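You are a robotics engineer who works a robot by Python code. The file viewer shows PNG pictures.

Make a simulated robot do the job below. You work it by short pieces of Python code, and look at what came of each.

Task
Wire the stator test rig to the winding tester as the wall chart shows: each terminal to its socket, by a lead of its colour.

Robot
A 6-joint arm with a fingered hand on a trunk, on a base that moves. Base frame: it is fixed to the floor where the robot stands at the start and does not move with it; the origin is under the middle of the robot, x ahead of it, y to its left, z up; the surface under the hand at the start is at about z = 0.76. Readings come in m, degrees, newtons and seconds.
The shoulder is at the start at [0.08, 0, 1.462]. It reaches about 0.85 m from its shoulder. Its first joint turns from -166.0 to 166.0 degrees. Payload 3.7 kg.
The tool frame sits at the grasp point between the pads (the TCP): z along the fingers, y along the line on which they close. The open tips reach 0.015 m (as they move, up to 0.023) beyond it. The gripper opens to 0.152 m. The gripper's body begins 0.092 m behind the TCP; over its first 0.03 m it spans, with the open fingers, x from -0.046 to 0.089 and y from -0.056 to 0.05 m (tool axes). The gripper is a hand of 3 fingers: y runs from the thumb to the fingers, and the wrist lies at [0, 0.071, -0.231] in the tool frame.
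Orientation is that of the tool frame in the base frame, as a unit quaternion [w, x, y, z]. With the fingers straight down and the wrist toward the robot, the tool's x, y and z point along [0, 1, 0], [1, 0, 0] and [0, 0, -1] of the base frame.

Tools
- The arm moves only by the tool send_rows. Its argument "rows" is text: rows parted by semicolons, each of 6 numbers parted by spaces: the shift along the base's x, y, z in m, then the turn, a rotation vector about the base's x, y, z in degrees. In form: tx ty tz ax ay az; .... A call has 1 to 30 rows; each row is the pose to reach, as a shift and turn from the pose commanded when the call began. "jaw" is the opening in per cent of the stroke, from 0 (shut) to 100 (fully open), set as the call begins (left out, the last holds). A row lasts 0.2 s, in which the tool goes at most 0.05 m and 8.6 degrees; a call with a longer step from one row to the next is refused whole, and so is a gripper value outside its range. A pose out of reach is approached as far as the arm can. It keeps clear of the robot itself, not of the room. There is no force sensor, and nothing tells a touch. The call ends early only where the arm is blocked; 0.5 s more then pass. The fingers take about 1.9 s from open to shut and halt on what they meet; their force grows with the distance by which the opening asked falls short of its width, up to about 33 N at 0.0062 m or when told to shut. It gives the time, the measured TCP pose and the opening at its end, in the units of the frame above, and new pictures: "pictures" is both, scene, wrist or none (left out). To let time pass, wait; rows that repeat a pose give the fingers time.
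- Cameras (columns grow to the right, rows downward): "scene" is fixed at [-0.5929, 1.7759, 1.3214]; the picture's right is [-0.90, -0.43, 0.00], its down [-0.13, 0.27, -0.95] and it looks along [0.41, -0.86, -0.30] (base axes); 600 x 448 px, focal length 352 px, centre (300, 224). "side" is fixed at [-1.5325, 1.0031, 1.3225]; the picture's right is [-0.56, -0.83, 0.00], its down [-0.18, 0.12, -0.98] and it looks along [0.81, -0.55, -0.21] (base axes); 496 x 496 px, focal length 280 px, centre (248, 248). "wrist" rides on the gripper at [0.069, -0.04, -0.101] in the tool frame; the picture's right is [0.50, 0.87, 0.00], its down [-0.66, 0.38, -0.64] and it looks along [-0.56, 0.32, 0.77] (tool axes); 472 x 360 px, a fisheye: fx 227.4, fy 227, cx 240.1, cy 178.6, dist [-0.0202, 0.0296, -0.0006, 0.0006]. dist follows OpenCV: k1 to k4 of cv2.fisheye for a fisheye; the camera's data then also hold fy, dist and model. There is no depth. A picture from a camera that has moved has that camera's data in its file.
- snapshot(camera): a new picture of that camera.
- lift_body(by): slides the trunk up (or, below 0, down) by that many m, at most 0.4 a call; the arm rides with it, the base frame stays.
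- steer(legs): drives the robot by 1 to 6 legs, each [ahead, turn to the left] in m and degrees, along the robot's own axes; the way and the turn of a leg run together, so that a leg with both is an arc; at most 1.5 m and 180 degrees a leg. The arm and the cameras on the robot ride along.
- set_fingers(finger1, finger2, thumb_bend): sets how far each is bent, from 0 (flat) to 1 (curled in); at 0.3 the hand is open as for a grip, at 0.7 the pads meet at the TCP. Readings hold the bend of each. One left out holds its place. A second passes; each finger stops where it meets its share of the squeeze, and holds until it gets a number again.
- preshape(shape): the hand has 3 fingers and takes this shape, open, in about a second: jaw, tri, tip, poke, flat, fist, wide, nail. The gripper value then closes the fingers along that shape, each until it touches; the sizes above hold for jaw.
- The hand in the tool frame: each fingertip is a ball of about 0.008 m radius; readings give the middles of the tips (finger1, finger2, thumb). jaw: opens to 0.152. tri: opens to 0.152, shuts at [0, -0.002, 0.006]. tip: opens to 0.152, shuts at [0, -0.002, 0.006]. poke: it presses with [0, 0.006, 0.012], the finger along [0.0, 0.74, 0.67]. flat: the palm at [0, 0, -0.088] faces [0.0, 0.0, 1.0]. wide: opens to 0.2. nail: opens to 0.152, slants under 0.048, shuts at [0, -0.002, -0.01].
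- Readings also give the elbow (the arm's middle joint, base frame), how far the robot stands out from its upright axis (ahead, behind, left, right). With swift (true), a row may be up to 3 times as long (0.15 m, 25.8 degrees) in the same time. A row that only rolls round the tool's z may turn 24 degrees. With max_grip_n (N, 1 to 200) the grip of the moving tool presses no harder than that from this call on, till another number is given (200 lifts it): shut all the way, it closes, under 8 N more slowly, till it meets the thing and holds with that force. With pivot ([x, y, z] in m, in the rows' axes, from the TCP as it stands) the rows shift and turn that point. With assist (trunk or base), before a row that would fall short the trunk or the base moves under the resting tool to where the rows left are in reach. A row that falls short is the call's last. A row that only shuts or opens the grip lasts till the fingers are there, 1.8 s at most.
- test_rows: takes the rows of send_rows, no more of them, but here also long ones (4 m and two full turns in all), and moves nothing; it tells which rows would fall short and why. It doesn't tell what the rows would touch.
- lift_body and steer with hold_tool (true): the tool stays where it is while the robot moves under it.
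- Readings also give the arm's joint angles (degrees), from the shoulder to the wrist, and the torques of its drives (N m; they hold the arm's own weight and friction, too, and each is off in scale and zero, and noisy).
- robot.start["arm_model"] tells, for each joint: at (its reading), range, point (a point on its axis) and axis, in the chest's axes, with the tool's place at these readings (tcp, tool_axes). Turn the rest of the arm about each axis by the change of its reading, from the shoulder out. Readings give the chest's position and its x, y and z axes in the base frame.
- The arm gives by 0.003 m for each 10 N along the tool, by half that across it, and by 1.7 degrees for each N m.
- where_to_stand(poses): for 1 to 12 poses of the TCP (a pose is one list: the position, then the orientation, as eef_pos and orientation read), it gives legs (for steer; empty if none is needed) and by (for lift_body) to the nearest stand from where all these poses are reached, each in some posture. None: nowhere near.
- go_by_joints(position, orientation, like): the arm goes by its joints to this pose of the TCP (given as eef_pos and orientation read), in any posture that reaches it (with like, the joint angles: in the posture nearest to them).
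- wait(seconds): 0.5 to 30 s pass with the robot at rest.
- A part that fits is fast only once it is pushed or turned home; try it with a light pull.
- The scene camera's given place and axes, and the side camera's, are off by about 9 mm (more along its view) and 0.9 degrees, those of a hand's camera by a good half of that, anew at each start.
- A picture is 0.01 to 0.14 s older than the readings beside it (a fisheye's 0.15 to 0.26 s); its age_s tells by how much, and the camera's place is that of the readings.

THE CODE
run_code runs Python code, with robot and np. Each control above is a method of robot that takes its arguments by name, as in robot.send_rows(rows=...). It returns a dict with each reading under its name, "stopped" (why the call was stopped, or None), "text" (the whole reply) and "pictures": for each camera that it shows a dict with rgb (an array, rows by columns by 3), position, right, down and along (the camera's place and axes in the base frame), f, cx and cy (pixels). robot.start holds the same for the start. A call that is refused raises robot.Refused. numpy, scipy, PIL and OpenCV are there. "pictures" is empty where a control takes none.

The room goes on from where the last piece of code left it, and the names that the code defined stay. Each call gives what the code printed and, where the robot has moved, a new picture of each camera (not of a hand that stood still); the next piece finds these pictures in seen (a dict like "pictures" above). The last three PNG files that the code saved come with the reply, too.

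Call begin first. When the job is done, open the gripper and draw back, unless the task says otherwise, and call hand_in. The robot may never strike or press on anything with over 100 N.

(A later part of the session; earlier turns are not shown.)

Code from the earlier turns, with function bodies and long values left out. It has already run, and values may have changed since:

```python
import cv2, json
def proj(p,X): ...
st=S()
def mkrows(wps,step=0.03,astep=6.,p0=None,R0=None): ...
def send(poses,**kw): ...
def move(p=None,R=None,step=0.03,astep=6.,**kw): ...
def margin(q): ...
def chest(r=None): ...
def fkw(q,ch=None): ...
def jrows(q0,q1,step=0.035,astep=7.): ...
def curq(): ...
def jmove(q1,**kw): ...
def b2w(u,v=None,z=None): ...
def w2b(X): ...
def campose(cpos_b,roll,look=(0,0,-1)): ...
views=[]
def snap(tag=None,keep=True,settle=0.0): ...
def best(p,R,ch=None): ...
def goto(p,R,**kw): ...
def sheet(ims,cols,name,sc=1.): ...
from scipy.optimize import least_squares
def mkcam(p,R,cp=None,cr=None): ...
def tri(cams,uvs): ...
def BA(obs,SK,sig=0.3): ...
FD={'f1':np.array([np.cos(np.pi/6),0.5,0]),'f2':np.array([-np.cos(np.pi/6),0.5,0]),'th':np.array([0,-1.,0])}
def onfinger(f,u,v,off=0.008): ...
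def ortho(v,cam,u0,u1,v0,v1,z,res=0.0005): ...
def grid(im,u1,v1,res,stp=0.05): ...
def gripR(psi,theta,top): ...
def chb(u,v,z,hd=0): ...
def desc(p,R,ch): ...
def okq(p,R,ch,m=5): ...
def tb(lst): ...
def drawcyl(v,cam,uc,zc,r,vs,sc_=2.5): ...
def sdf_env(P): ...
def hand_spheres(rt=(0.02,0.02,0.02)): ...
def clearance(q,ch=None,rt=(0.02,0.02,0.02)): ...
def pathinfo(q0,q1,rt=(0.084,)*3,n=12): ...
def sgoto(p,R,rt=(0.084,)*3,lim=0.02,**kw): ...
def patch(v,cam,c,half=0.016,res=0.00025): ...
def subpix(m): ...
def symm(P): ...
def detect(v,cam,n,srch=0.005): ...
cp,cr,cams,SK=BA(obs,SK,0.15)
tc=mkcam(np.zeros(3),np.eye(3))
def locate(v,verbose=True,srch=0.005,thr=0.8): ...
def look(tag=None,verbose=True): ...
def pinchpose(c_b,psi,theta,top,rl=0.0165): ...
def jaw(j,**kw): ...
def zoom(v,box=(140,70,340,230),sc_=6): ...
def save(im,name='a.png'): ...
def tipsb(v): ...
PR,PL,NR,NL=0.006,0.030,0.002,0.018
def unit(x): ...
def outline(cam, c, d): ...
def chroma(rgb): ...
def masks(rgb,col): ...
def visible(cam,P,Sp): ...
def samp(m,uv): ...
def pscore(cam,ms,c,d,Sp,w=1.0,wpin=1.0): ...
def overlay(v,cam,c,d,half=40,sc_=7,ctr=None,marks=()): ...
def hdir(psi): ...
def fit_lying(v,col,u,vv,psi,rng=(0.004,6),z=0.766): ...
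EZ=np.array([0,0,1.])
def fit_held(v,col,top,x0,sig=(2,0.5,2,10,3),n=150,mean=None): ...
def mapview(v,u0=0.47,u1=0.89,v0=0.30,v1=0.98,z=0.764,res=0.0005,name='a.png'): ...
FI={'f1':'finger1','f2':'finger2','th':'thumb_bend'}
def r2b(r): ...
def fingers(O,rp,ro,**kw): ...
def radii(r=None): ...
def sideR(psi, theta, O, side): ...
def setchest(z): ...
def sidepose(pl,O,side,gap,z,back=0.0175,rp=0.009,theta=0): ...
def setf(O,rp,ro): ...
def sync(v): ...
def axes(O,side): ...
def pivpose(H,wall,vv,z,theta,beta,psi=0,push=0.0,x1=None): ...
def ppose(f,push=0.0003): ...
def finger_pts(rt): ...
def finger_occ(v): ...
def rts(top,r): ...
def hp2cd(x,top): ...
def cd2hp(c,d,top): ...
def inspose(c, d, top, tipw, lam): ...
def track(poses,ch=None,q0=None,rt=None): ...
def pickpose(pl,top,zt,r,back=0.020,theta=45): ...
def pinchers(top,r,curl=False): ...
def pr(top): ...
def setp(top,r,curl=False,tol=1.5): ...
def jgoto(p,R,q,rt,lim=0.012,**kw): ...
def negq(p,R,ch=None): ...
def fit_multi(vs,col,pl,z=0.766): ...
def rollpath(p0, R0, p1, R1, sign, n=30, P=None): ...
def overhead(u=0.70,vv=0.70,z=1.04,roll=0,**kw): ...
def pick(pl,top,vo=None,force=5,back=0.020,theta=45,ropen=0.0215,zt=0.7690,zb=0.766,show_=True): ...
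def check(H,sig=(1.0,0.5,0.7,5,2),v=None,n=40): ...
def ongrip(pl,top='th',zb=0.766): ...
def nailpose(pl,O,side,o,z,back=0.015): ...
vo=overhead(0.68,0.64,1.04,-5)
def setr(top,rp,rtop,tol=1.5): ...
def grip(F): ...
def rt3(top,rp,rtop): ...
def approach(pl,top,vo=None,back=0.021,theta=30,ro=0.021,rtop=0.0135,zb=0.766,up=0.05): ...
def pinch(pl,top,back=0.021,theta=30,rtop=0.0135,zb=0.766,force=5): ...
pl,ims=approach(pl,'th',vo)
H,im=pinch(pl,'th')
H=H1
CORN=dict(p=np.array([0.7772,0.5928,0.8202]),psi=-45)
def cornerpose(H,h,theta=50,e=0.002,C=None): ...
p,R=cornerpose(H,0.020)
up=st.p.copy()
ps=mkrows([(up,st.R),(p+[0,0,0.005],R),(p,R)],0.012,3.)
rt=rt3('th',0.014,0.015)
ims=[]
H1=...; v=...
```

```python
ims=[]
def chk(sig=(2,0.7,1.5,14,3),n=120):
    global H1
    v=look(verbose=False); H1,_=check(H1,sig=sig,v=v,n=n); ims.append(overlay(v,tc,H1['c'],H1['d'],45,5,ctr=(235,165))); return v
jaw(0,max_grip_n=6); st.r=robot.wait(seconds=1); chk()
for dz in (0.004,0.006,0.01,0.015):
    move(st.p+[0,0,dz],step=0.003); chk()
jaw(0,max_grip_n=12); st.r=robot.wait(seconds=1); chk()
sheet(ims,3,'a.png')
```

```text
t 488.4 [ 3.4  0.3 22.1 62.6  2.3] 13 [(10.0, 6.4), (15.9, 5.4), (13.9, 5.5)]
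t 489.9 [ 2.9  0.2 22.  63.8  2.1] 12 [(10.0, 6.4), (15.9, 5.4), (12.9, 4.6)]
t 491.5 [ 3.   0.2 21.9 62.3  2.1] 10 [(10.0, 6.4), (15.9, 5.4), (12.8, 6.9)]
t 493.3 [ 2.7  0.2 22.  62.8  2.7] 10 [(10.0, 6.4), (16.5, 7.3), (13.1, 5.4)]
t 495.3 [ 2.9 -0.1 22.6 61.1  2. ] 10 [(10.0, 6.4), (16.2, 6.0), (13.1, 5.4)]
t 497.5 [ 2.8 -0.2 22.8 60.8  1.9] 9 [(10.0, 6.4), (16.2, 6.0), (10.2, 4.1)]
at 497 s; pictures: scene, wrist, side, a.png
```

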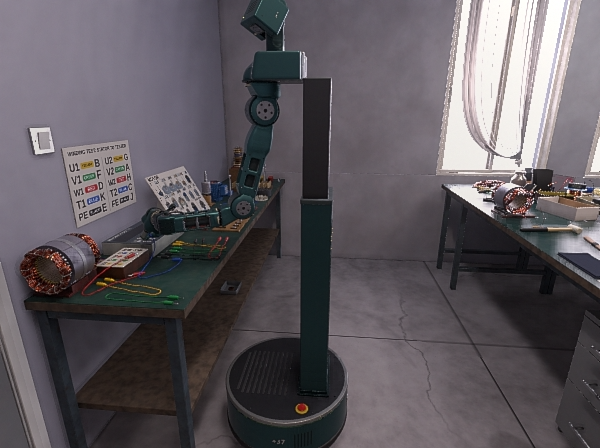

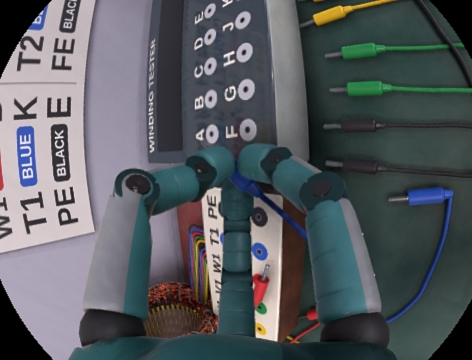

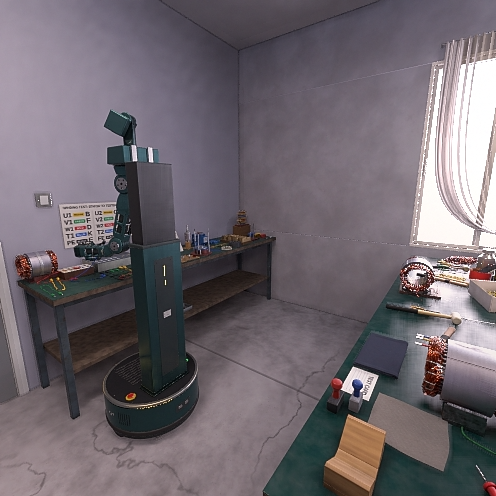

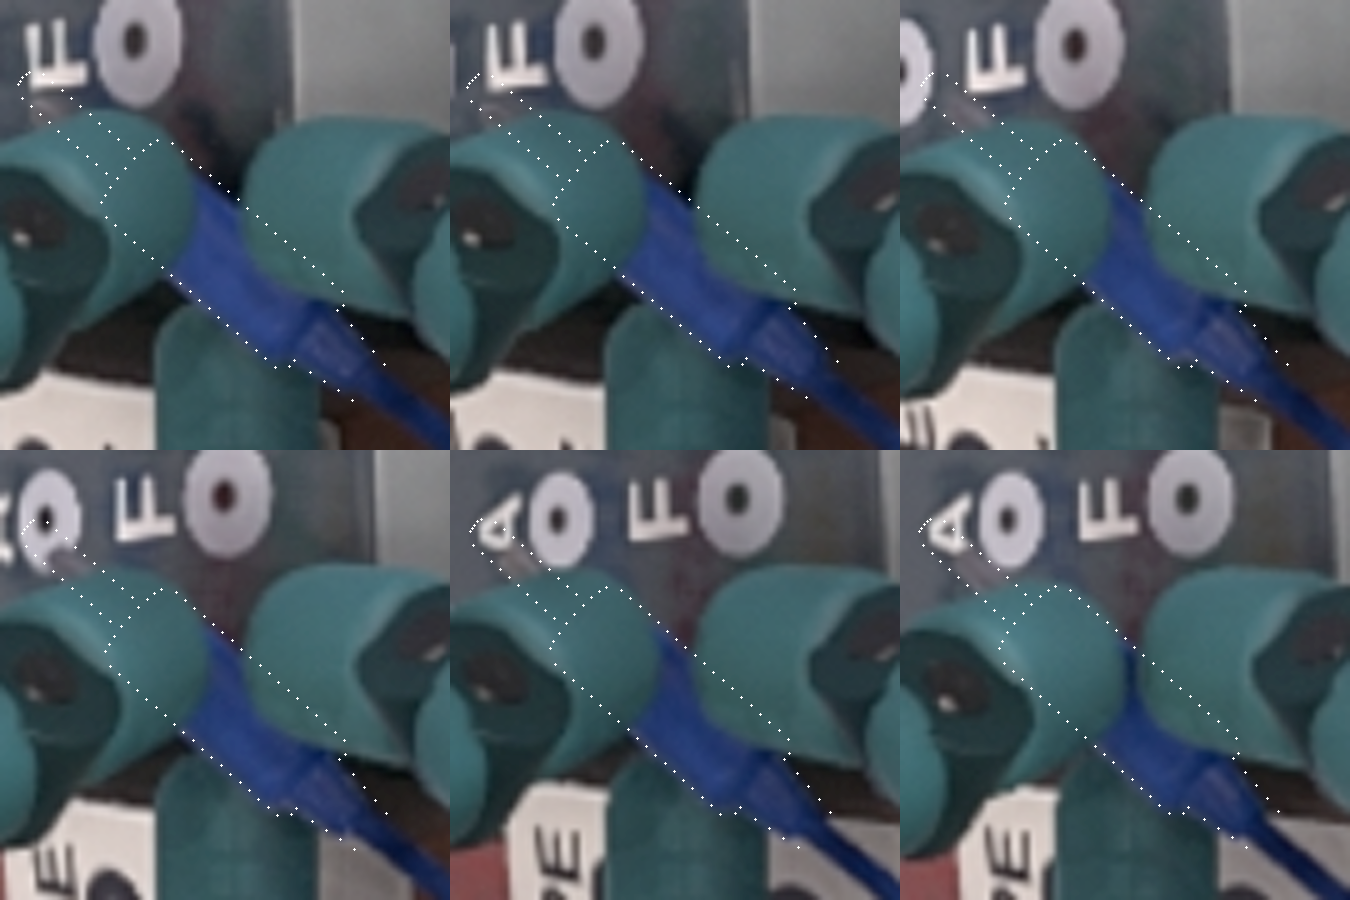

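```python
def axdist(c,d,tips):
    W=np.array(tips)-c; return np.linalg.norm(W-np.outer(W@d,d),axis=1)
def solve_pts(v,top,x0,tip_uv,rear_uv,D=0.0125):
    def res(x):
        c,d,P=hp2cd(x,top)
        return np.concatenate([(proj(tc,c+d*NL)-tip_uv)/0.7,(proj(tc,c-d*PL)-rear_uv)/0.7,(axdist(c,d,v['tips'])-D)/0.001])
    o=least_squares(res,x0); c,d,P=hp2cd(o.x,top); print(o.x.round(1),o.fun.round(1)); return dict(x=o.x,c=c,d=d,P=P,tip=c+d*NL,top=top)
v=views[-1]
for b in(30,45,60): Hs=solve_pts(v,'th',[2.5,0,22,b,0],[196.5,134],[251.1,187.1])
move(st.p+b2w(-0.07,0.03,0.0),step=0.015); v=look(); print(radii())
save(np.hstack([overlay(v,tc,Hs['c'],Hs['d'],45,7,ctr=(235,165)),(255*(zoom(v,(190,120,280,210),7)/255.)**0.6)]))
```

```text
[-1.6 -3.5 23.3 62.1  5.1] [ 0.5  0.4 -0.  -0.8 -0.7 -2.  -1. ]
[-1.6 -3.5 23.3 62.1  5.1] [ 0.5  0.4 -0.  -0.8 -0.7 -2.  -1. ]
[-1.6 -3.5 23.3 62.1  5.1] [ 0.5  0.4 -0.  -0.8 -0.7 -2.  -1. ]
loc n=25 med px 0.04 true-cmd mm [-0.4 -0.5  0.8] deg [-0.02 -0.04  0.15] true-read [ 0.4 -0.1  0.3]
[(9.3, 7.0), (16.2, 6.0), (11.1, 3.4)]
at 500 s; pictures: scene, wrist, side, a.png
```

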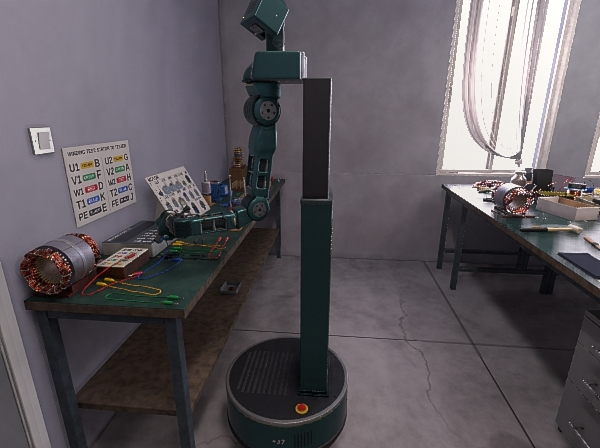

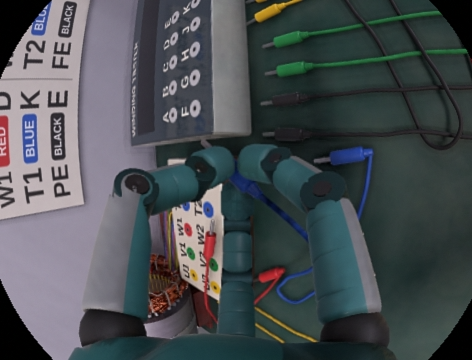

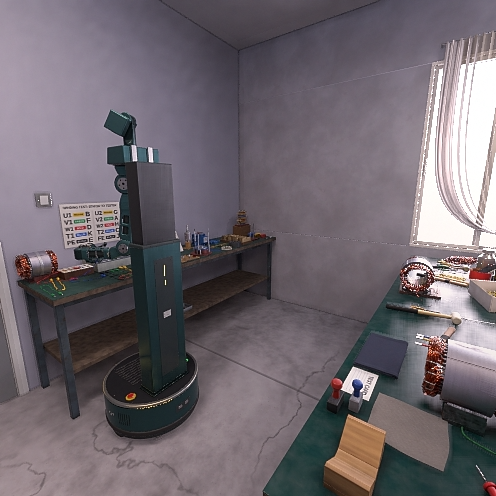

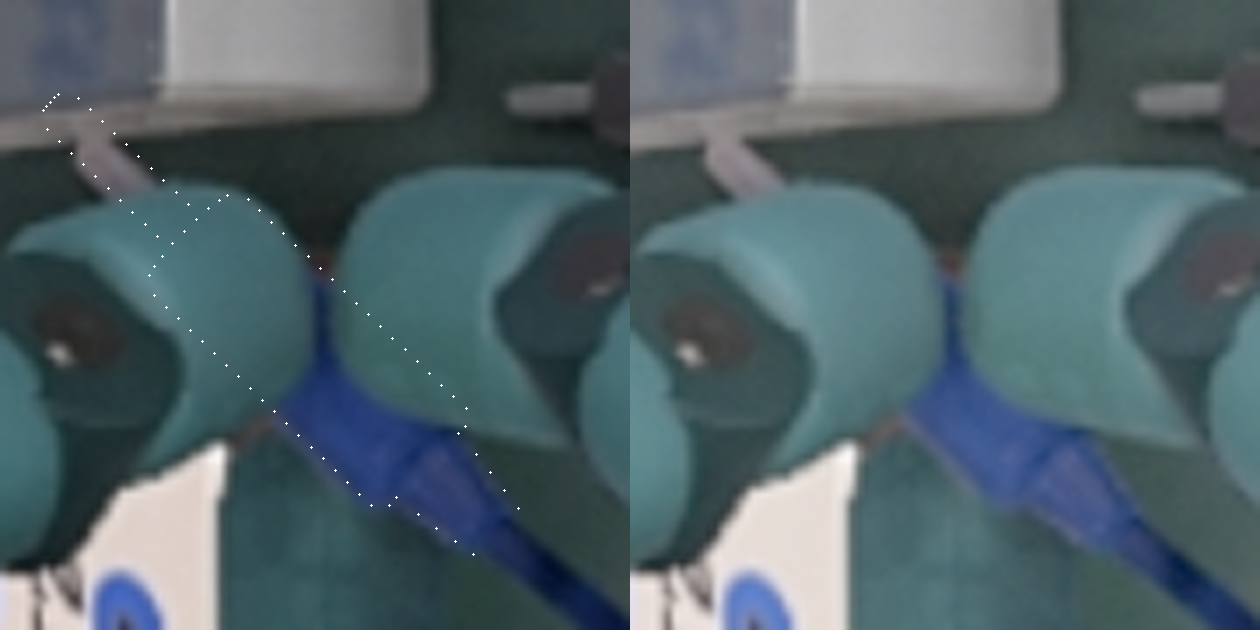

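```python
Hs=solve_pts(v,'th',[2.5,0,22,45,0],[202.1,139.9],[249.8,186.6]); print(axdist(Hs['c'],Hs['d'],v['tips']).round(4))
Hs=solve_pts(v,'th',[2.5,0,22,45,0],[202.1,139.9],[249.8,186.6],D=0.0118); Hs['col']='blue'; print(axdist(Hs['c'],Hs['d'],v['tips']).round(4))
def pivpose(H,wall,vv,z,theta,beta,psi=0,push=0.0):
    x=H['x'].copy(); x[3]=beta; c,d,P=hp2cd(x,H['top']); R=gripR(psi,theta,H['top']); dw=R@d
    al=np.arcsin(-dw[2]); tipw=b2w(wall-(NR-0.0005)*np.sin(al)+push,vv,z)
    return tipw-R@(c+d*NL),R
for psi in(0,-15,-25):
  for vv in(0.66,0.70,0.75):
    print(psi,vv,[desc(*pivpose(Hs,0.7801,vv,0.795,th,b,psi),chest()) for th,b in((15,45),(30,0))])
```

```text
[ 1.3 -2.4 23.1 45.4 -5.6] [-0.2  0.  -0.3  0.5 -2.1 -0.5  0.8]
[0.0104 0.012  0.0133]
[ 1.6 -2.2 23.  45.4 -5.7] [-0.3 -0.  -0.4  0.6 -1.5  0.4  1.2]
[0.0103 0.0122 0.013 ]
0 0.66 ['-8,-48,-169 e98', '-17,-29,-162 e100 | 162,29,17 e100']
0 0.7 ['-15,-49,-160 e96', '-29,-32,-148 e98 | 150,32,31 e98']
0 0.75 ['-23,-51,-150 e93 | 156,51,29 e93', '-41,-37,-135 e95 | 138,37,44 e95']
-15 0.66 ['-29,-54,-143 e95 | 150,54,36 e95', '-48,-43,-127 e97 | 131,43,52 e97']
-15 0.7 ['-34,-57,-136 e93', '-54,-48,-120 e94 | 125,48,59 e94']
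-15 0.75 ['-40,-61,-129 e88', '-59,-53,-114 e89 | 120,53,65 e89']
-25 0.66 ['-39,-62,-129 e92', '-59,-54,-115 e93 | 120,54,64 e93']
-25 0.7 ['-43,-65,-124 e89', '-62,-59,-110 e89']
-25 0.75 ['-47,-68,-117 e83', '-65,-64,-105 e82']
at 500 s; pictures: none, as the robot has not moved
```

```python
b0=45.4; vv=0.685; ims=[]
def ppose(f,push=0.0003): return pivpose(Hs,0.7801,vv,0.795+0.001*f,15+15*f,b0*(1-f),psi=-6,push=push)
p,R=ppose(0,-0.004); ps=mkrows([(p+b2w(-0.015,0,0.005),R),(p,R)],0.012,4.)
print(track(ps+[ppose(f/8) for f in range(9)],rt=(0.012,)*3))
send(ps,max_grip_n=7); v=look(); sync(v); print(radii()); ims.append(overlay(v,tc,Hs['c'],Hs['d'],45,5,ctr=(235,165)))
move(*ppose(0,0.0),step=0.002)
for k in range(5):
    send([ppose((k+j/3)/5) for j in(1,2,3)]); v=look(); print(radii())
    x=Hs['x'].copy(); x[3]=b0*(1-(k+1)/5); c,d,P=hp2cd(x,'th'); ims.append(overlay(v,tc,c,d,45,5,ctr=(235,165)))
    if np.mean([a for a,b in radii()])<9: break
sheet(ims,3,'a.png')
```

```text
{'margin': np.float64(18.8), 'jump': np.float64(6.6), 'q': array([ -17.,   -0.,    0.,   99.,  -39.,  -37., -139.]), 'cl': {'arm': (0.155, 'table'), 'fing': (0.013, 'rig'), 'body': (0.098, 'rig')}}
loc n=14 med px 0.04 true-cmd mm [-0.2 -0.3  0.1] deg [ 0.26 -0.1   0.14] true-read [ 0.  -0.4 -0.4]
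[(10.4, 6.9), (16.2, 6.0), (11.1, 4.4)]
loc n=14 med px 0.04 true-cmd mm [-0.8  0.2  0.1] deg [-0.06  0.05  0.15] true-read [ 1.4 -0.  -0.5]
[(10.4, 6.9), (16.7, 6.9), (10.1, 3.5)]
loc n=12 med px 0.03 true-cmd mm [-0.7  0.5  0.1] deg [0.07 0.06 0.17] true-read [0.7 0.8 1.3]
[(9.4, 7.4), (16.6, 7.2), (10.7, 3.9)]
loc n=13 med px 0.03 true-cmd mm [-0.7  0.1  0. ] deg [0.14 0.57 0.24] true-read [ 0.1 -0.9  0.8]
[(10.3, 7.4), (15.9, 6.8), (8.0, 3.2)]
loc n=13 med px 0.03 true-cmd mm [-0.7  0.8 -0.3] deg [-0.13  0.1  -0.12] true-read [ 0.6  1.5 -0. ]
[(10.3, 7.4), (15.9, 6.8), (8.0, 3.2)]
loc n=13 med px 0.03 true-cmd mm [-0.9  0.4  0.5] deg [ 0.1   0.27 -0.01] true-read [-0.2  0.5  0.3]
[(10.3, 7.4), (15.9, 6.8), (8.0, 3.2)]
at 516 s; pictures: scene, wrist, side, a.png
```

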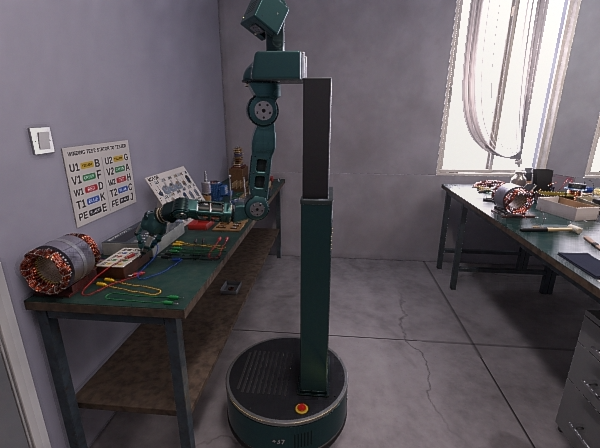

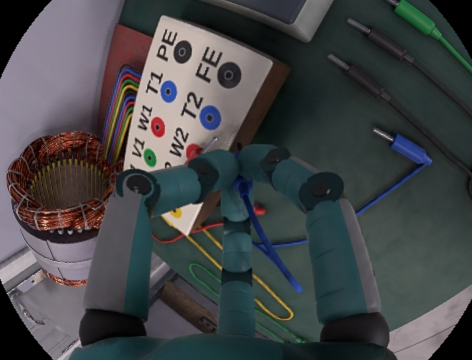

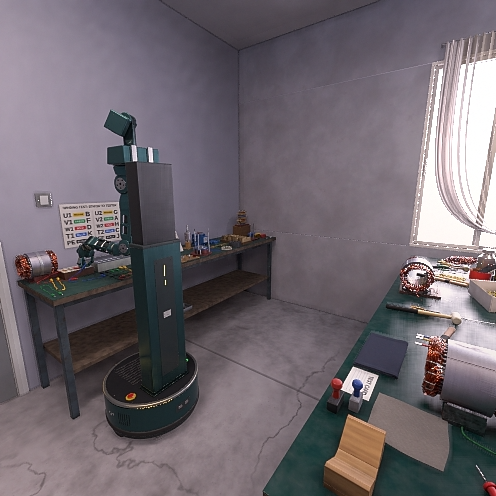

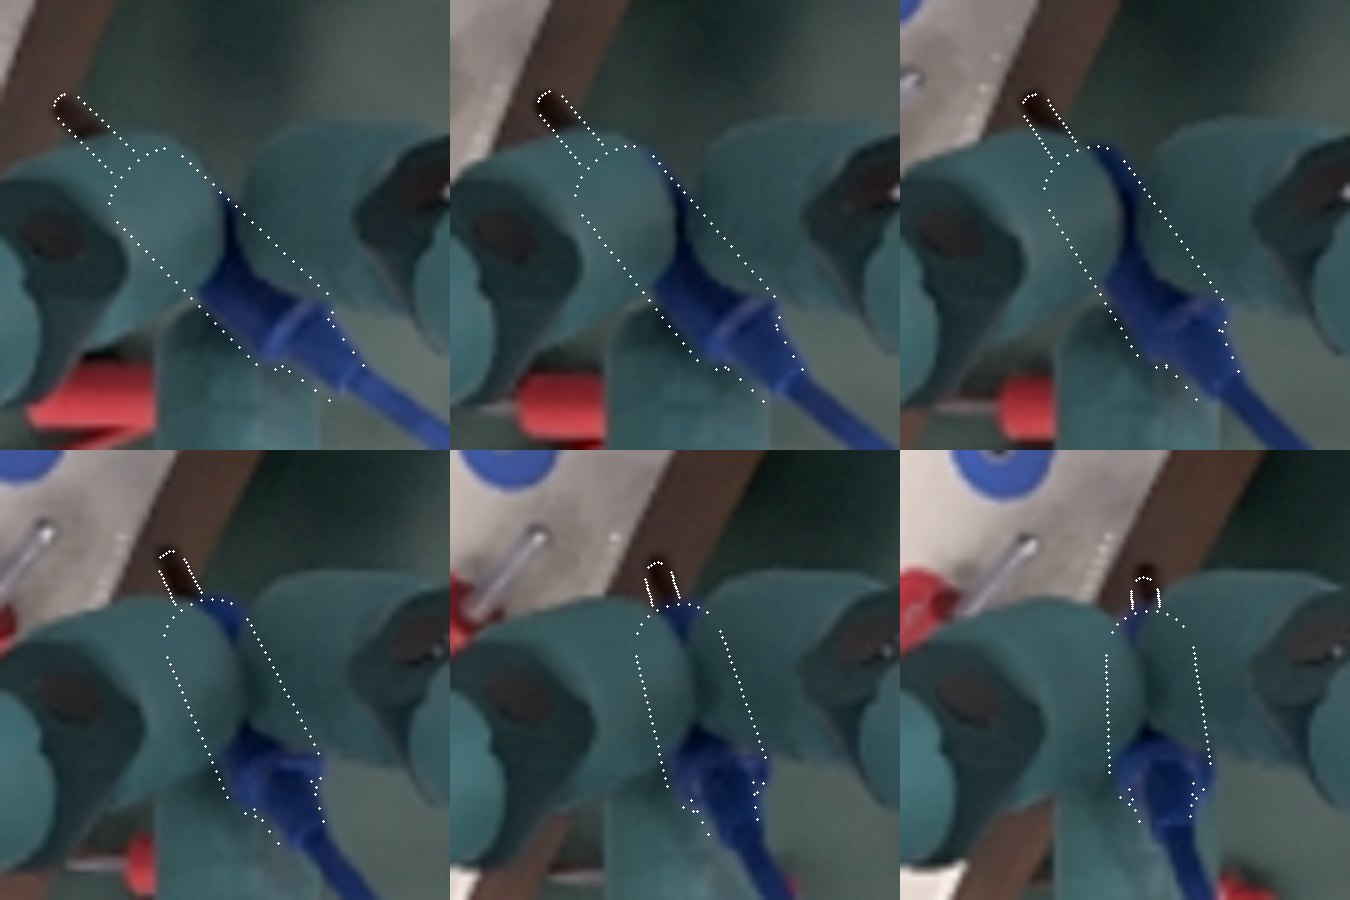

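```python
move(st.p+b2w(-0.012,0,0.003),step=0.004)
jaw(0,max_grip_n=15); st.r=robot.wait(seconds=1); v0=look(); print(radii())
x=Hs['x'].copy(); x[3]=0; c,d,P=hp2cd(x,'th')
R=gripR(-55,0,'th'); p=SK['T1']+[0,0,0.025]-R@(c+d*NL)
up=st.p+b2w(-0.005,0,0.065)
ps=mkrows([(up,st.R),(p,R)],0.015,4.); print(track(ps,rt=(0.012,)*3))
send(ps); v=look(); sync(v); print(radii())
def big(v,box=(205,125,275,205),sc_=9,g=0.65):
    im=(255*(zoom(v,box,sc_)/255.)**g).astype(np.uint8)
    for x in range(-(-box[0]//10)*10,box[2],10): X=int((x-box[0]+0.5)*sc_); im[:10,X]=255; im[-6:,X]=255; cv2.putText(im,str(x),(X+2,20),0,0.4,(255,255,255),1)
    for y in range(-(-box[1]//10)*10,box[3],10): Y=int((y-box[1]+0.5)*sc_); im[Y,:10]=255; im[Y,-6:]=255; cv2.putText(im,str(y),(10,Y+4),0,0.4,(255,255,255),1)
    return im
save(np.hstack([big(v0),big(v)]))
```

```text
loc n=13 med px 0.03 true-cmd mm [-0.4  0.2  0.3] deg [ 0.1   0.13 -0.01] true-read [-0.6  0.8  0.3]
[(9.9, 6.2), (15.9, 6.8), (5.9, 2.0)]
{'margin': np.float64(22.1), 'jump': np.float64(7.0), 'q': array([ -12.,   41.,    0.,   57.,  -37.,  -83., -113.]), 'cl': {'arm': (0.143, 'wall'), 'fing': (0.041, 'rig'), 'body': (0.105, 'wall')}}
loc n=11 med px 0.05 true-cmd mm [0.  0.1 0.7] deg [ 0.11 -0.01  0.1 ] true-read [ 1.  -0.3  1. ]
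[(9.9, 6.2), (15.9, 6.8), (5.9, 2.0)]
at 527 s; pictures: scene, wrist, side, a.png
```

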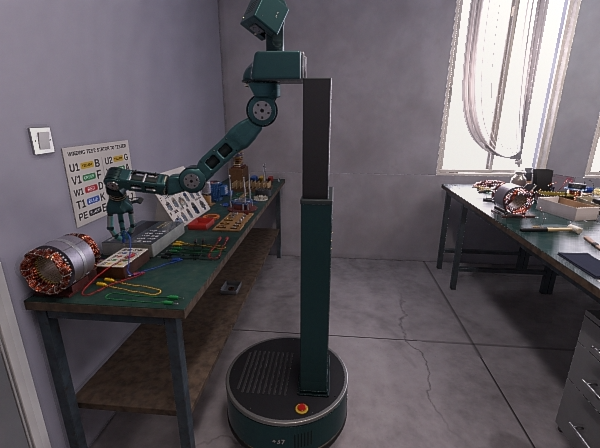

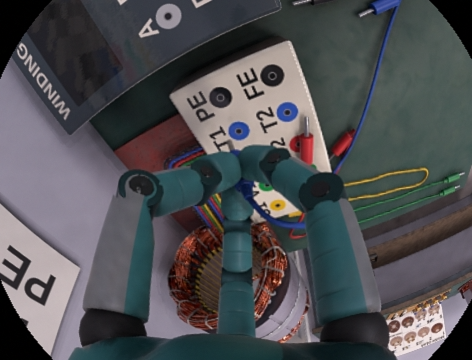

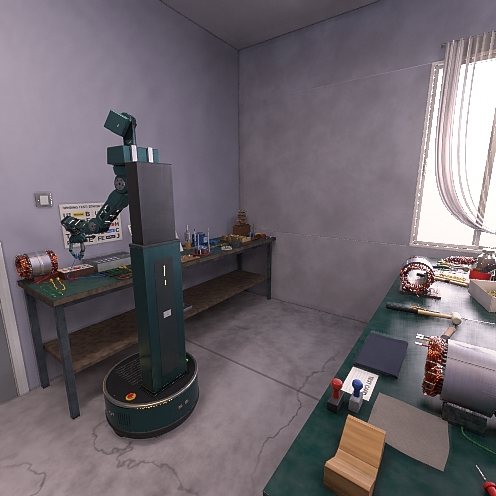

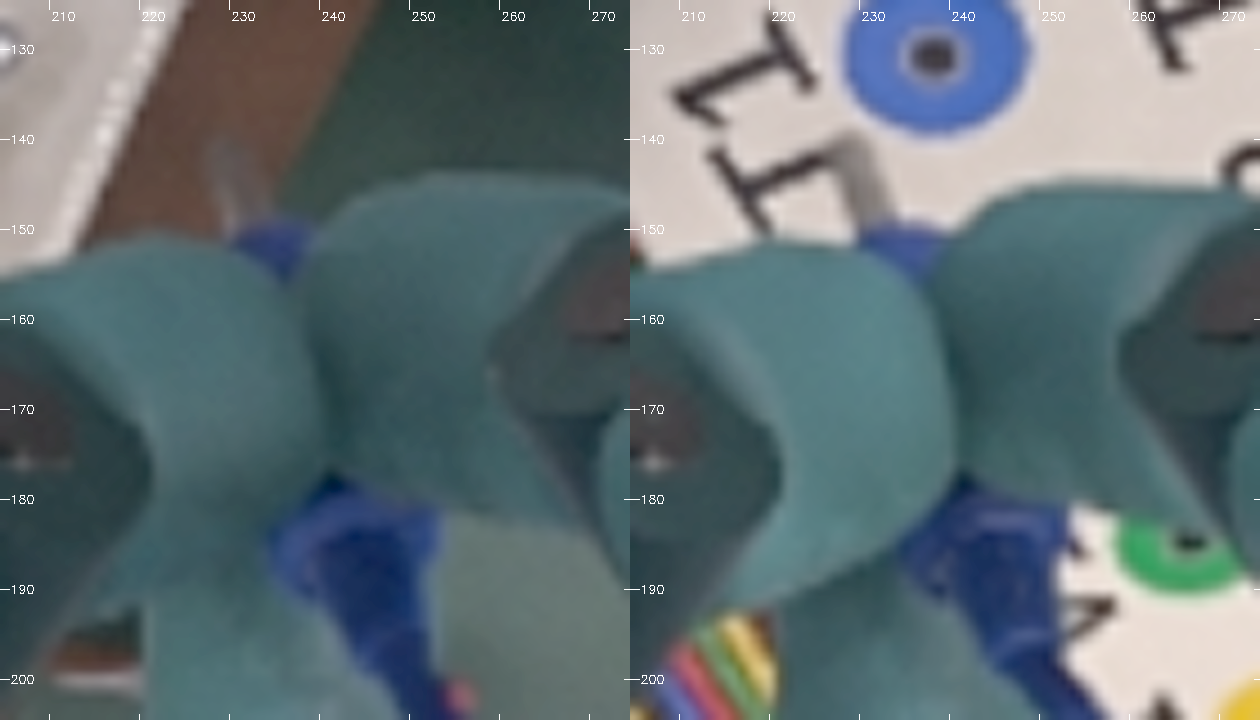

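```python
Hs=solve_pts(v,'th',[3,-2,23,10,0],[229.2,142.0],[243.7,186.3],D=0.012); Hs['col']='blue'; print(axdist(Hs['c'],Hs['d'],v['tips']).round(4),Hs['tip'])
def bigo(v,H,box=(205,125,275,205),sc_=9,marks=()):
    im=big(v,box,sc_); c,d=H['c'],H['d']; a=np.linspace(0,2*np.pi,40); n=unit(np.cross(d,[1,0,0.])); m=np.cross(d,n)
    for s_,r_ in((NL,NR),(0,PR),(-PL,PR),(-0.039,0.0027)):
        for uv in (proj(tc,c+d*s_+r_*(np.outer(np.cos(a),n)+np.outer(np.sin(a),m))[::(3 if r_<0.003 else 1)])-box[:2]+0.5)*sc_-0.5: cv2.circle(im,(int(round(uv[0])),int(round(uv[1]))),1,(255,255,0),-1)
    for mk in marks:
        uv=(np.array(mk)-box[:2]+0.5)*sc_-0.5; cv2.drawMarker(im,(int(round(uv[0])),int(round(uv[1]))),(0,255,255),cv2.MARKER_CROSS,12,1)
    return im
def vpose(H,tipw,psi):
    # plug straight down, its pin's end at tipw, finger `top` toward bench heading psi
    return inspose(H['c'],H['d'],H['top'],tipw,psi)
p,R=vpose(Hs,SK['T1']+[0,0,0.006],-55); ps=mkrows([(p,R)],0.006,3); print(track(ps+[vpose(Hs,SK['T1']-[0,0,0.018],-55)],rt=(0.012,)*3))
im0=bigo(v,Hs)
send(ps); v=look(); sync(v); print(radii())
save(np.hstack([im0,bigo(v,Hs,marks=[proj(v['cam'],SK['T1'])])]))
```

```text
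[ 1.1 -2.8 23.5 12.1 -3.9] [-0.  -0.  -0.1  0.1 -1.  -0.6  0.2]
[0.011  0.0114 0.0122] [-0.00567313 -0.00329345  0.0462579 ]
None
loc n=9 med px 0.08 true-cmd mm [-0.5 -0.  -0.3] deg [-0.06  0.19 -0.17] true-read [ 1.5 -1.4  2. ]
[(9.5, 6.1), (15.9, 6.8), (5.9, 2.0)]
at 529 s; pictures: scene, wrist, side, a.png
```

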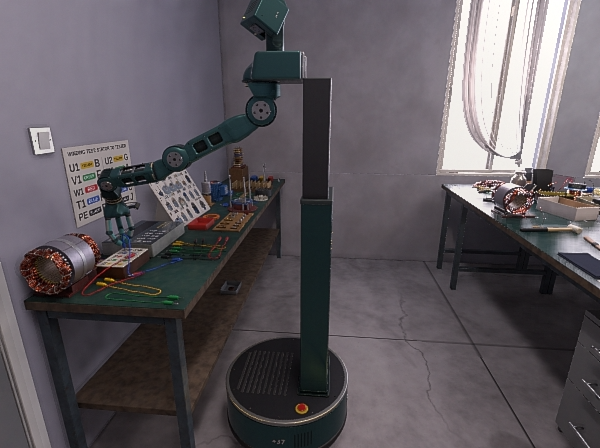

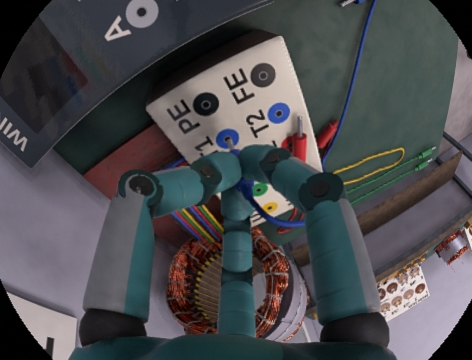

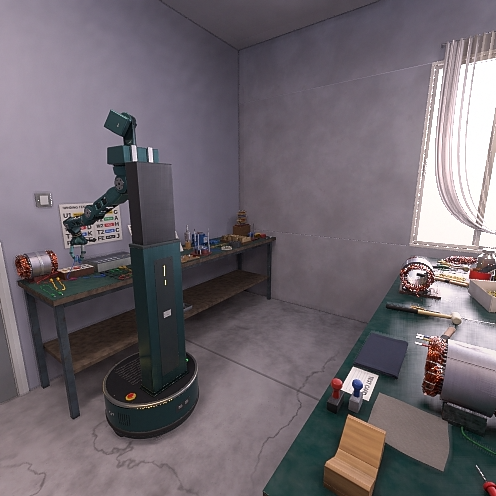

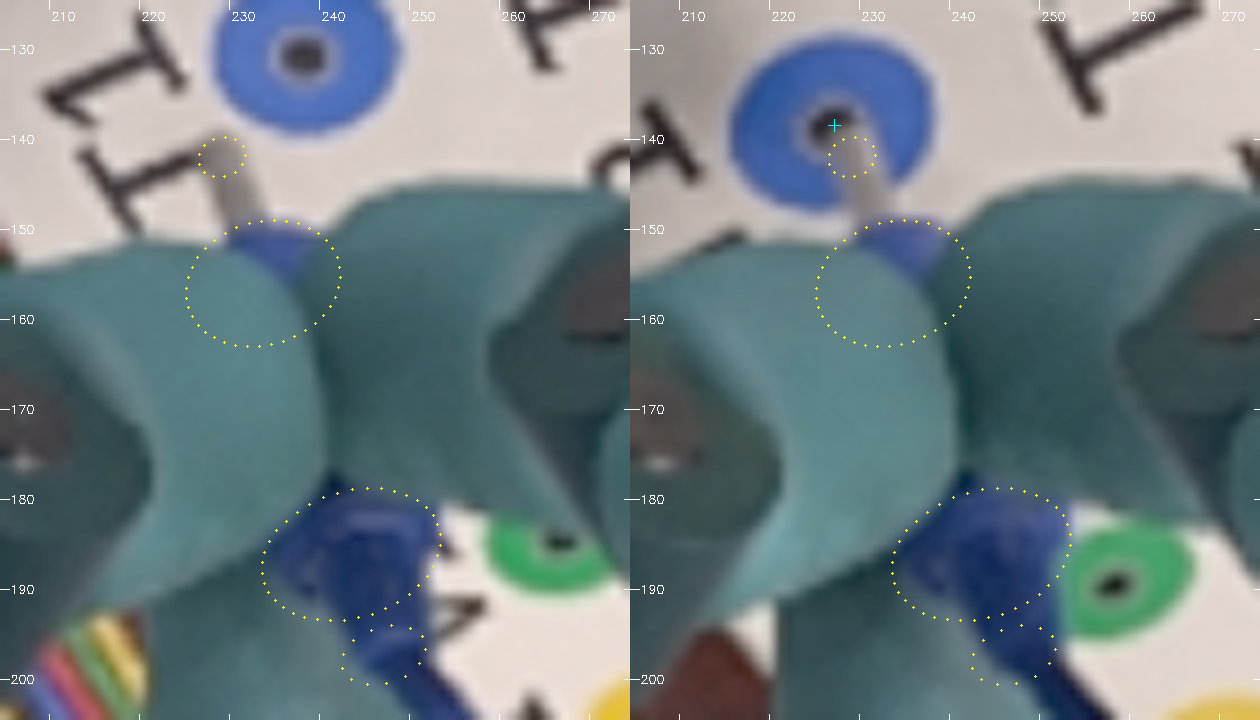

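```python
move(st.p+[0,0,0.012]); setchest(1.27); v=look(); sync(v); print(v['q'])
def insto(H,n,h,psi,du=(0,0)): return vpose(H,SK[n]+b2w(du[0],du[1],h),psi)
print(track([insto(Hs,'T1',h,-55) for h in(0.01,0,-0.01,-0.022)],rt=(0.012,)*3))
move(*insto(Hs,'T1',0.004,-55),step=0.005); v=look(); sync(v); ims=[]
for h in (0.001,-0.001,-0.003):
    move(*insto(Hs,'T1',h,-55),step=0.002); v=look(); print(h,radii(),st.r['joint torques'][:4]); ims.append(bigo(v,Hs,(212,125,262,205),8,marks=[proj(v['cam'],SK['T1'])]))
    if (v['p']-v['cp'])[2]>0.0015: break
sheet(ims,3,'a.png')
```

```text
loc n=11 med px 0.07 true-cmd mm [ 0.5 -1.8 -0.6] deg [ 0.03 -0.02  0.06] true-read [-0.7 -0.8  0.5]
[-8.2, 52.6, 0.0, 49.7, -26.3, -91.9, -121.6]
{'margin': np.float64(24.7), 'jump': np.float64(3.0), 'q': array([  -8.,   53.,    0.,   41.,  -26.,  -84., -118.]), 'cl': {'arm': (0.098, 'wall'), 'fing': (0.006, 'rig'), 'body': (0.079, 'wall')}}
loc n=8 med px 0.07 true-cmd mm [0.2 0.2 0. ] deg [-0.06  0.18 -0.18] true-read [ 0.3 -0.2 -0.2]
loc n=7 med px 0.05 true-cmd mm [-0.6  0.2  0.1] deg [-0.07 -0.3   0.33] true-read [0.6 0.3 0.2]
0.001 [(9.5, 6.1), (15.9, 6.8), (5.9, 2.0)] [1.1, 17.34, -0.4, 5.0]
loc n=7 med px 0.06 true-cmd mm [-0.3 -0.7  0.3] deg [ 0.12 -0.28  0.35] true-read [ 0.4 -0.2  0.1]
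-0.001 [(9.5, 6.1), (15.9, 6.8), (5.9, 2.0)] [2.07, 15.81, -0.32, 4.41]
loc n=7 med px 0.06 true-cmd mm [-0.4 -0.3  0.9] deg [ 0.12 -0.28  0.34] true-read [ 0.3 -1.3 -0.4]
-0.003 [(9.5, 6.1), (16.4, 5.7), (5.6, 0.9)] [1.45, 15.26, -1.04, 4.96]
at 536 s; pictures: scene, wrist, side, a.png
```

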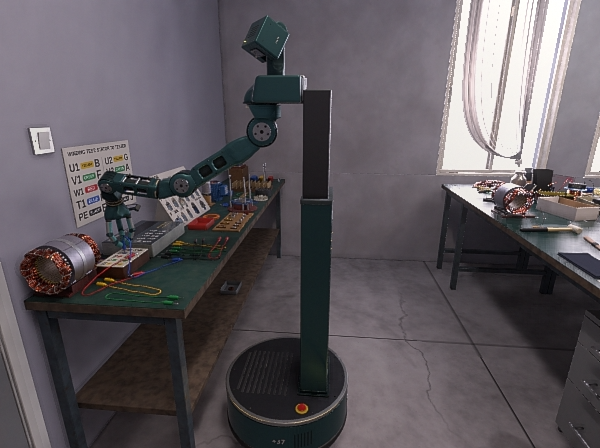

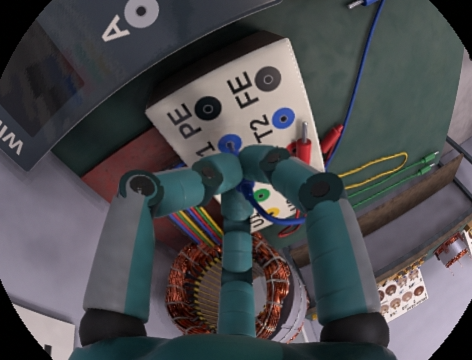

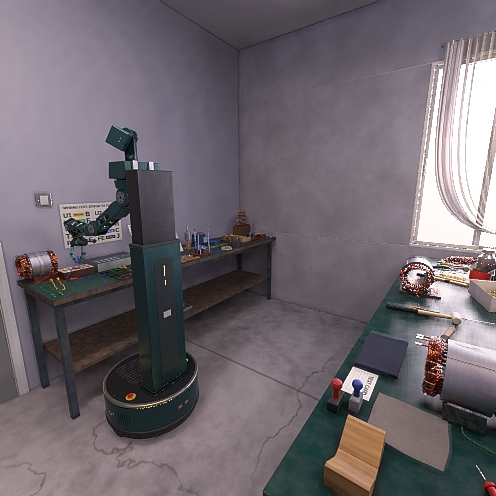

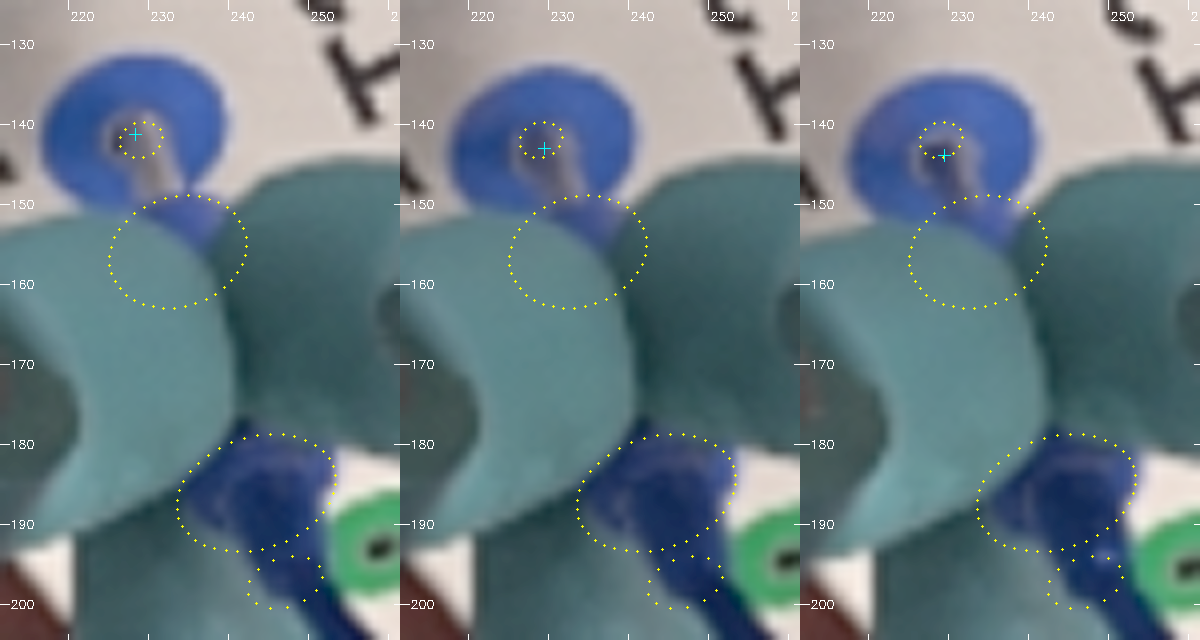

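```python
ims=[]
for h in (-0.005,-0.007,-0.009):
    move(*insto(Hs,'T1',h,-55),step=0.002); v=look(); print(h,radii(),st.r['joint torques'][:4]); ims.append(bigo(v,Hs,(212,125,262,205),8,marks=[proj(v['cam'],SK['T1'])]))
    if (v['p']-v['cp'])[2]>0.003: break
sheet(ims,3,'a.png')
```

```text
loc n=7 med px 0.07 true-cmd mm [-0.3 -0.3  0. ] deg [ 0.11 -0.29  0.34] true-read [ 1.5 -1.   0.7]
-0.005 [(9.5, 6.5), (16.4, 5.7), (5.8, 2.1)] [1.3, 16.47, -0.92, 5.22]
loc n=7 med px 0.06 true-cmd mm [-0.3  0.1  0.8] deg [ 0.13 -0.29  0.35] true-read [ 1.5 -0.7 -0.4]
-0.007 [(9.4, 6.1), (16.4, 5.7), (4.7, 2.2)] [1.5, 15.75, -0.18, 4.38]
loc n=7 med px 0.08 true-cmd mm [-0.3  0.1  1.7] deg [ 0.16 -0.38  0.36] true-read [0.5 0.1 0.4]
-0.009 [(9.4, 6.1), (16.4, 5.7), (4.7, 2.2)] [1.82, 15.03, -0.57, 4.09]
at 540 s; pictures: scene, wrist, side, a.png
```

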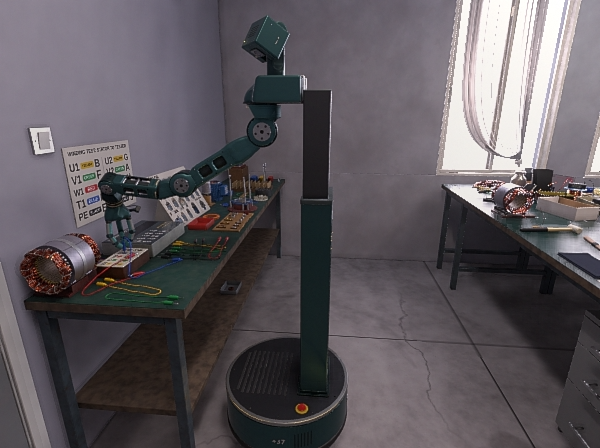

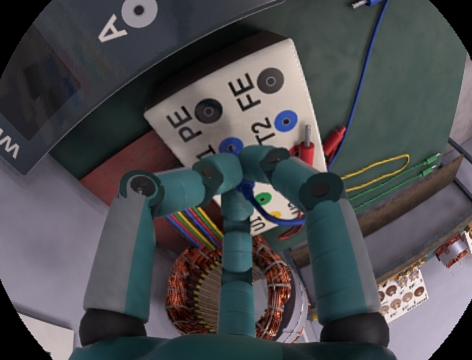

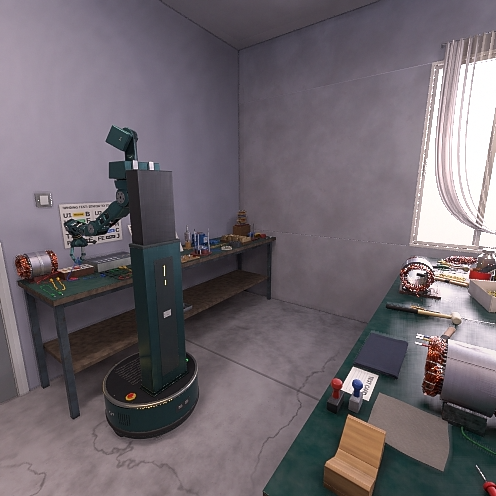

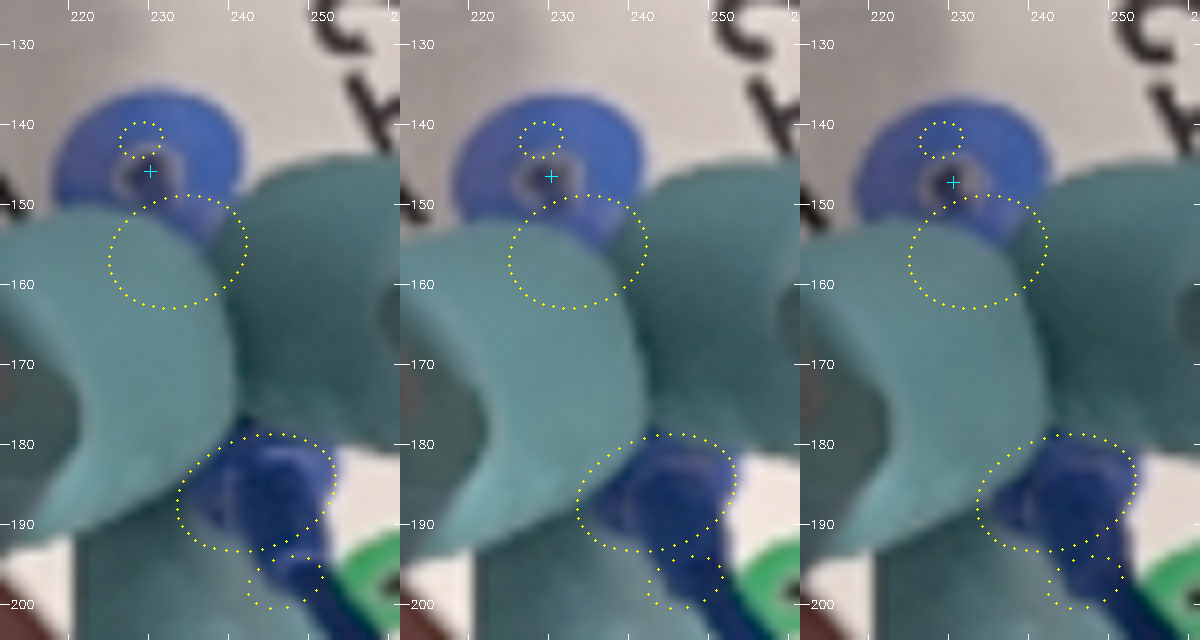

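```python
ims=[]
def depth(v,H,n): return (SK[n]-(v['p']+v['R']@H['tip']))[2]*1000
for h in (-0.012,-0.015,-0.018,-0.020,-0.022,-0.024):
    move(*insto(Hs,'T1',h,-55),step=0.002); v=look(verbose=False); lag=(v['p']-v['cp'])[2]; print(h,'depth %.1f lag %.1f'%(depth(v,Hs,'T1'),lag*1000),v['nf'],radii(),st.r['joint torques'][:4]); ims.append(bigo(v,Hs,(212,130,262,205),7,marks=[proj(v['cam'],SK['T1'])]))
    if lag>0.0045: break
sheet(ims,3,'a.png')
```

```text
-0.012 depth 10.7 lag 1.3 8 [(9.4, 6.1), (16.4, 5.7), (4.7, 2.2)] [1.31, 15.35, -0.84, 4.42]
-0.015 depth 12.5 lag 2.5 8 [(9.2, 6.4), (16.4, 5.7), (4.7, 2.2)] [1.31, 14.36, -0.6, 3.28]
-0.018 depth 13.9 lag 4.1 8 [(9.2, 6.4), (16.4, 5.7), (4.7, 2.2)] [0.57, 12.66, -1.18, 3.31]
-0.02 depth 14.9 lag 5.1 8 [(9.2, 6.4), (16.4, 5.7), (5.2, 1.4)] [1.43, 11.1, -0.26, 2.43]
at 545 s; pictures: scene, wrist, side, a.png
```

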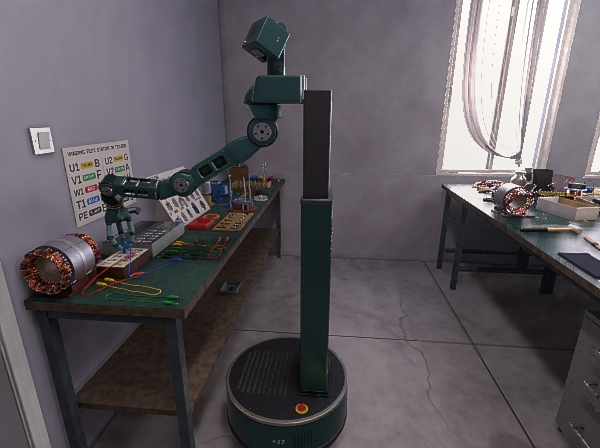

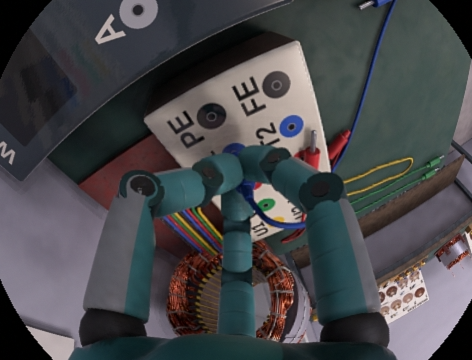

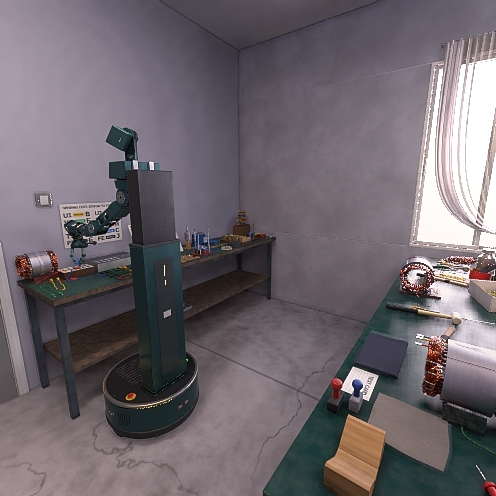

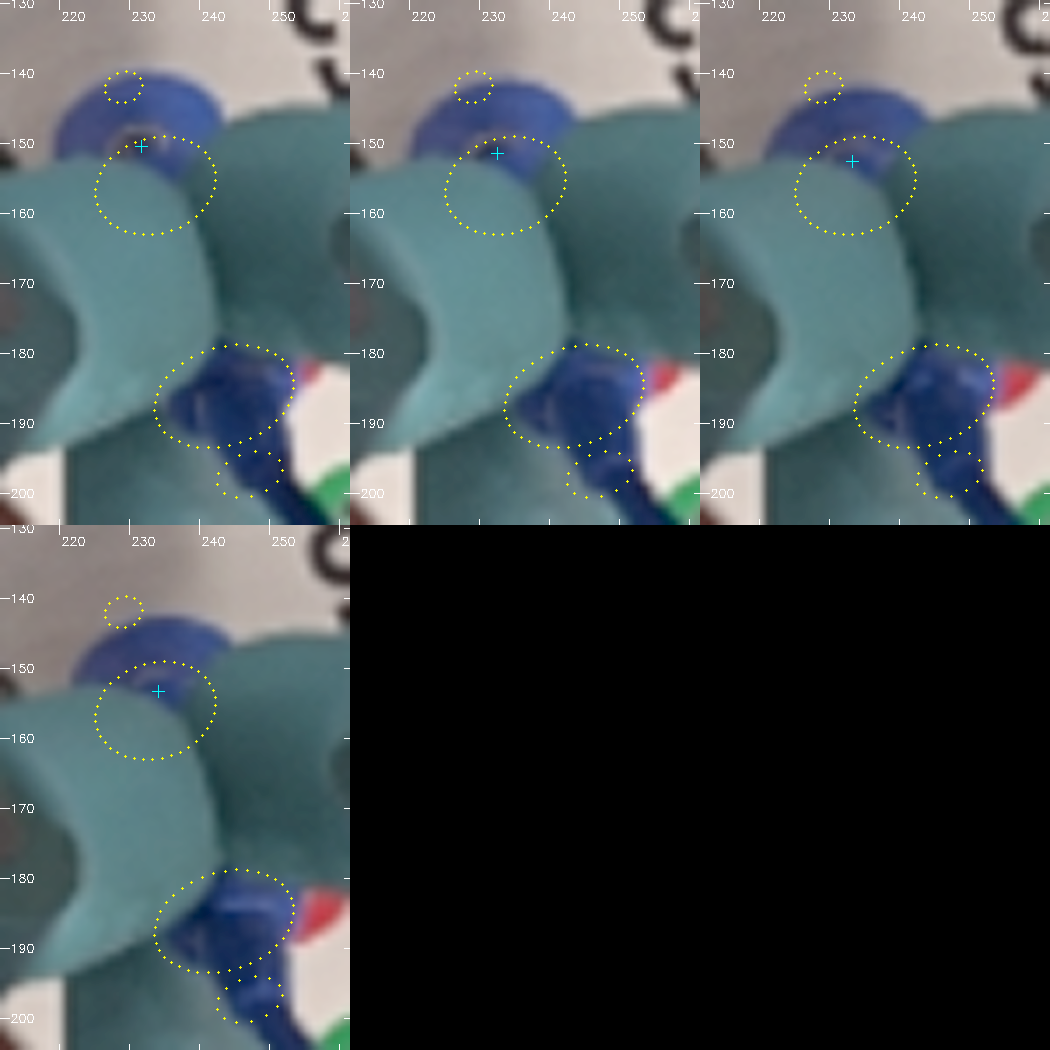

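```python
ims=[]
for h in (-0.022,-0.024,-0.026,-0.028):
    move(*insto(Hs,'T1',h,-55),step=0.002); v=look(verbose=False); lag=(v['p']-v['cp'])[2]; print(h,'depth %.1f lag %.1f'%(depth(v,Hs,'T1'),lag*1000),v['nf'],radii(),st.r['joint torques'][:4]); ims.append(bigo(v,Hs,(212,130,262,205),7,marks=[proj(v['cam'],SK['T1'])]))
    if lag>0.008: break
sheet(ims,4,'a.png')
```

```text
-0.022 depth 15.6 lag 6.4 8 [(9.2, 6.4), (16.4, 5.7), (5.2, 1.4)] [1.36, 11.17, -0.72, 2.12]
-0.024 depth 19.1 lag 4.9 8 [(9.2, 6.4), (16.4, 5.7), (5.2, 1.4)] [1.34, 11.88, 0.17, 2.63]
-0.026 depth 19.8 lag 6.2 7 [(9.2, 6.4), (16.4, 5.7), (5.2, 1.4)] [1.79, 11.06, -0.77, 2.37]
-0.028 depth 20.1 lag 7.9 7 [(9.7, 5.8), (16.4, 5.7), (5.2, 1.4)] [1.56, 9.8, -0.67, 1.21]
at 550 s; pictures: scene, wrist, side, a.png
```

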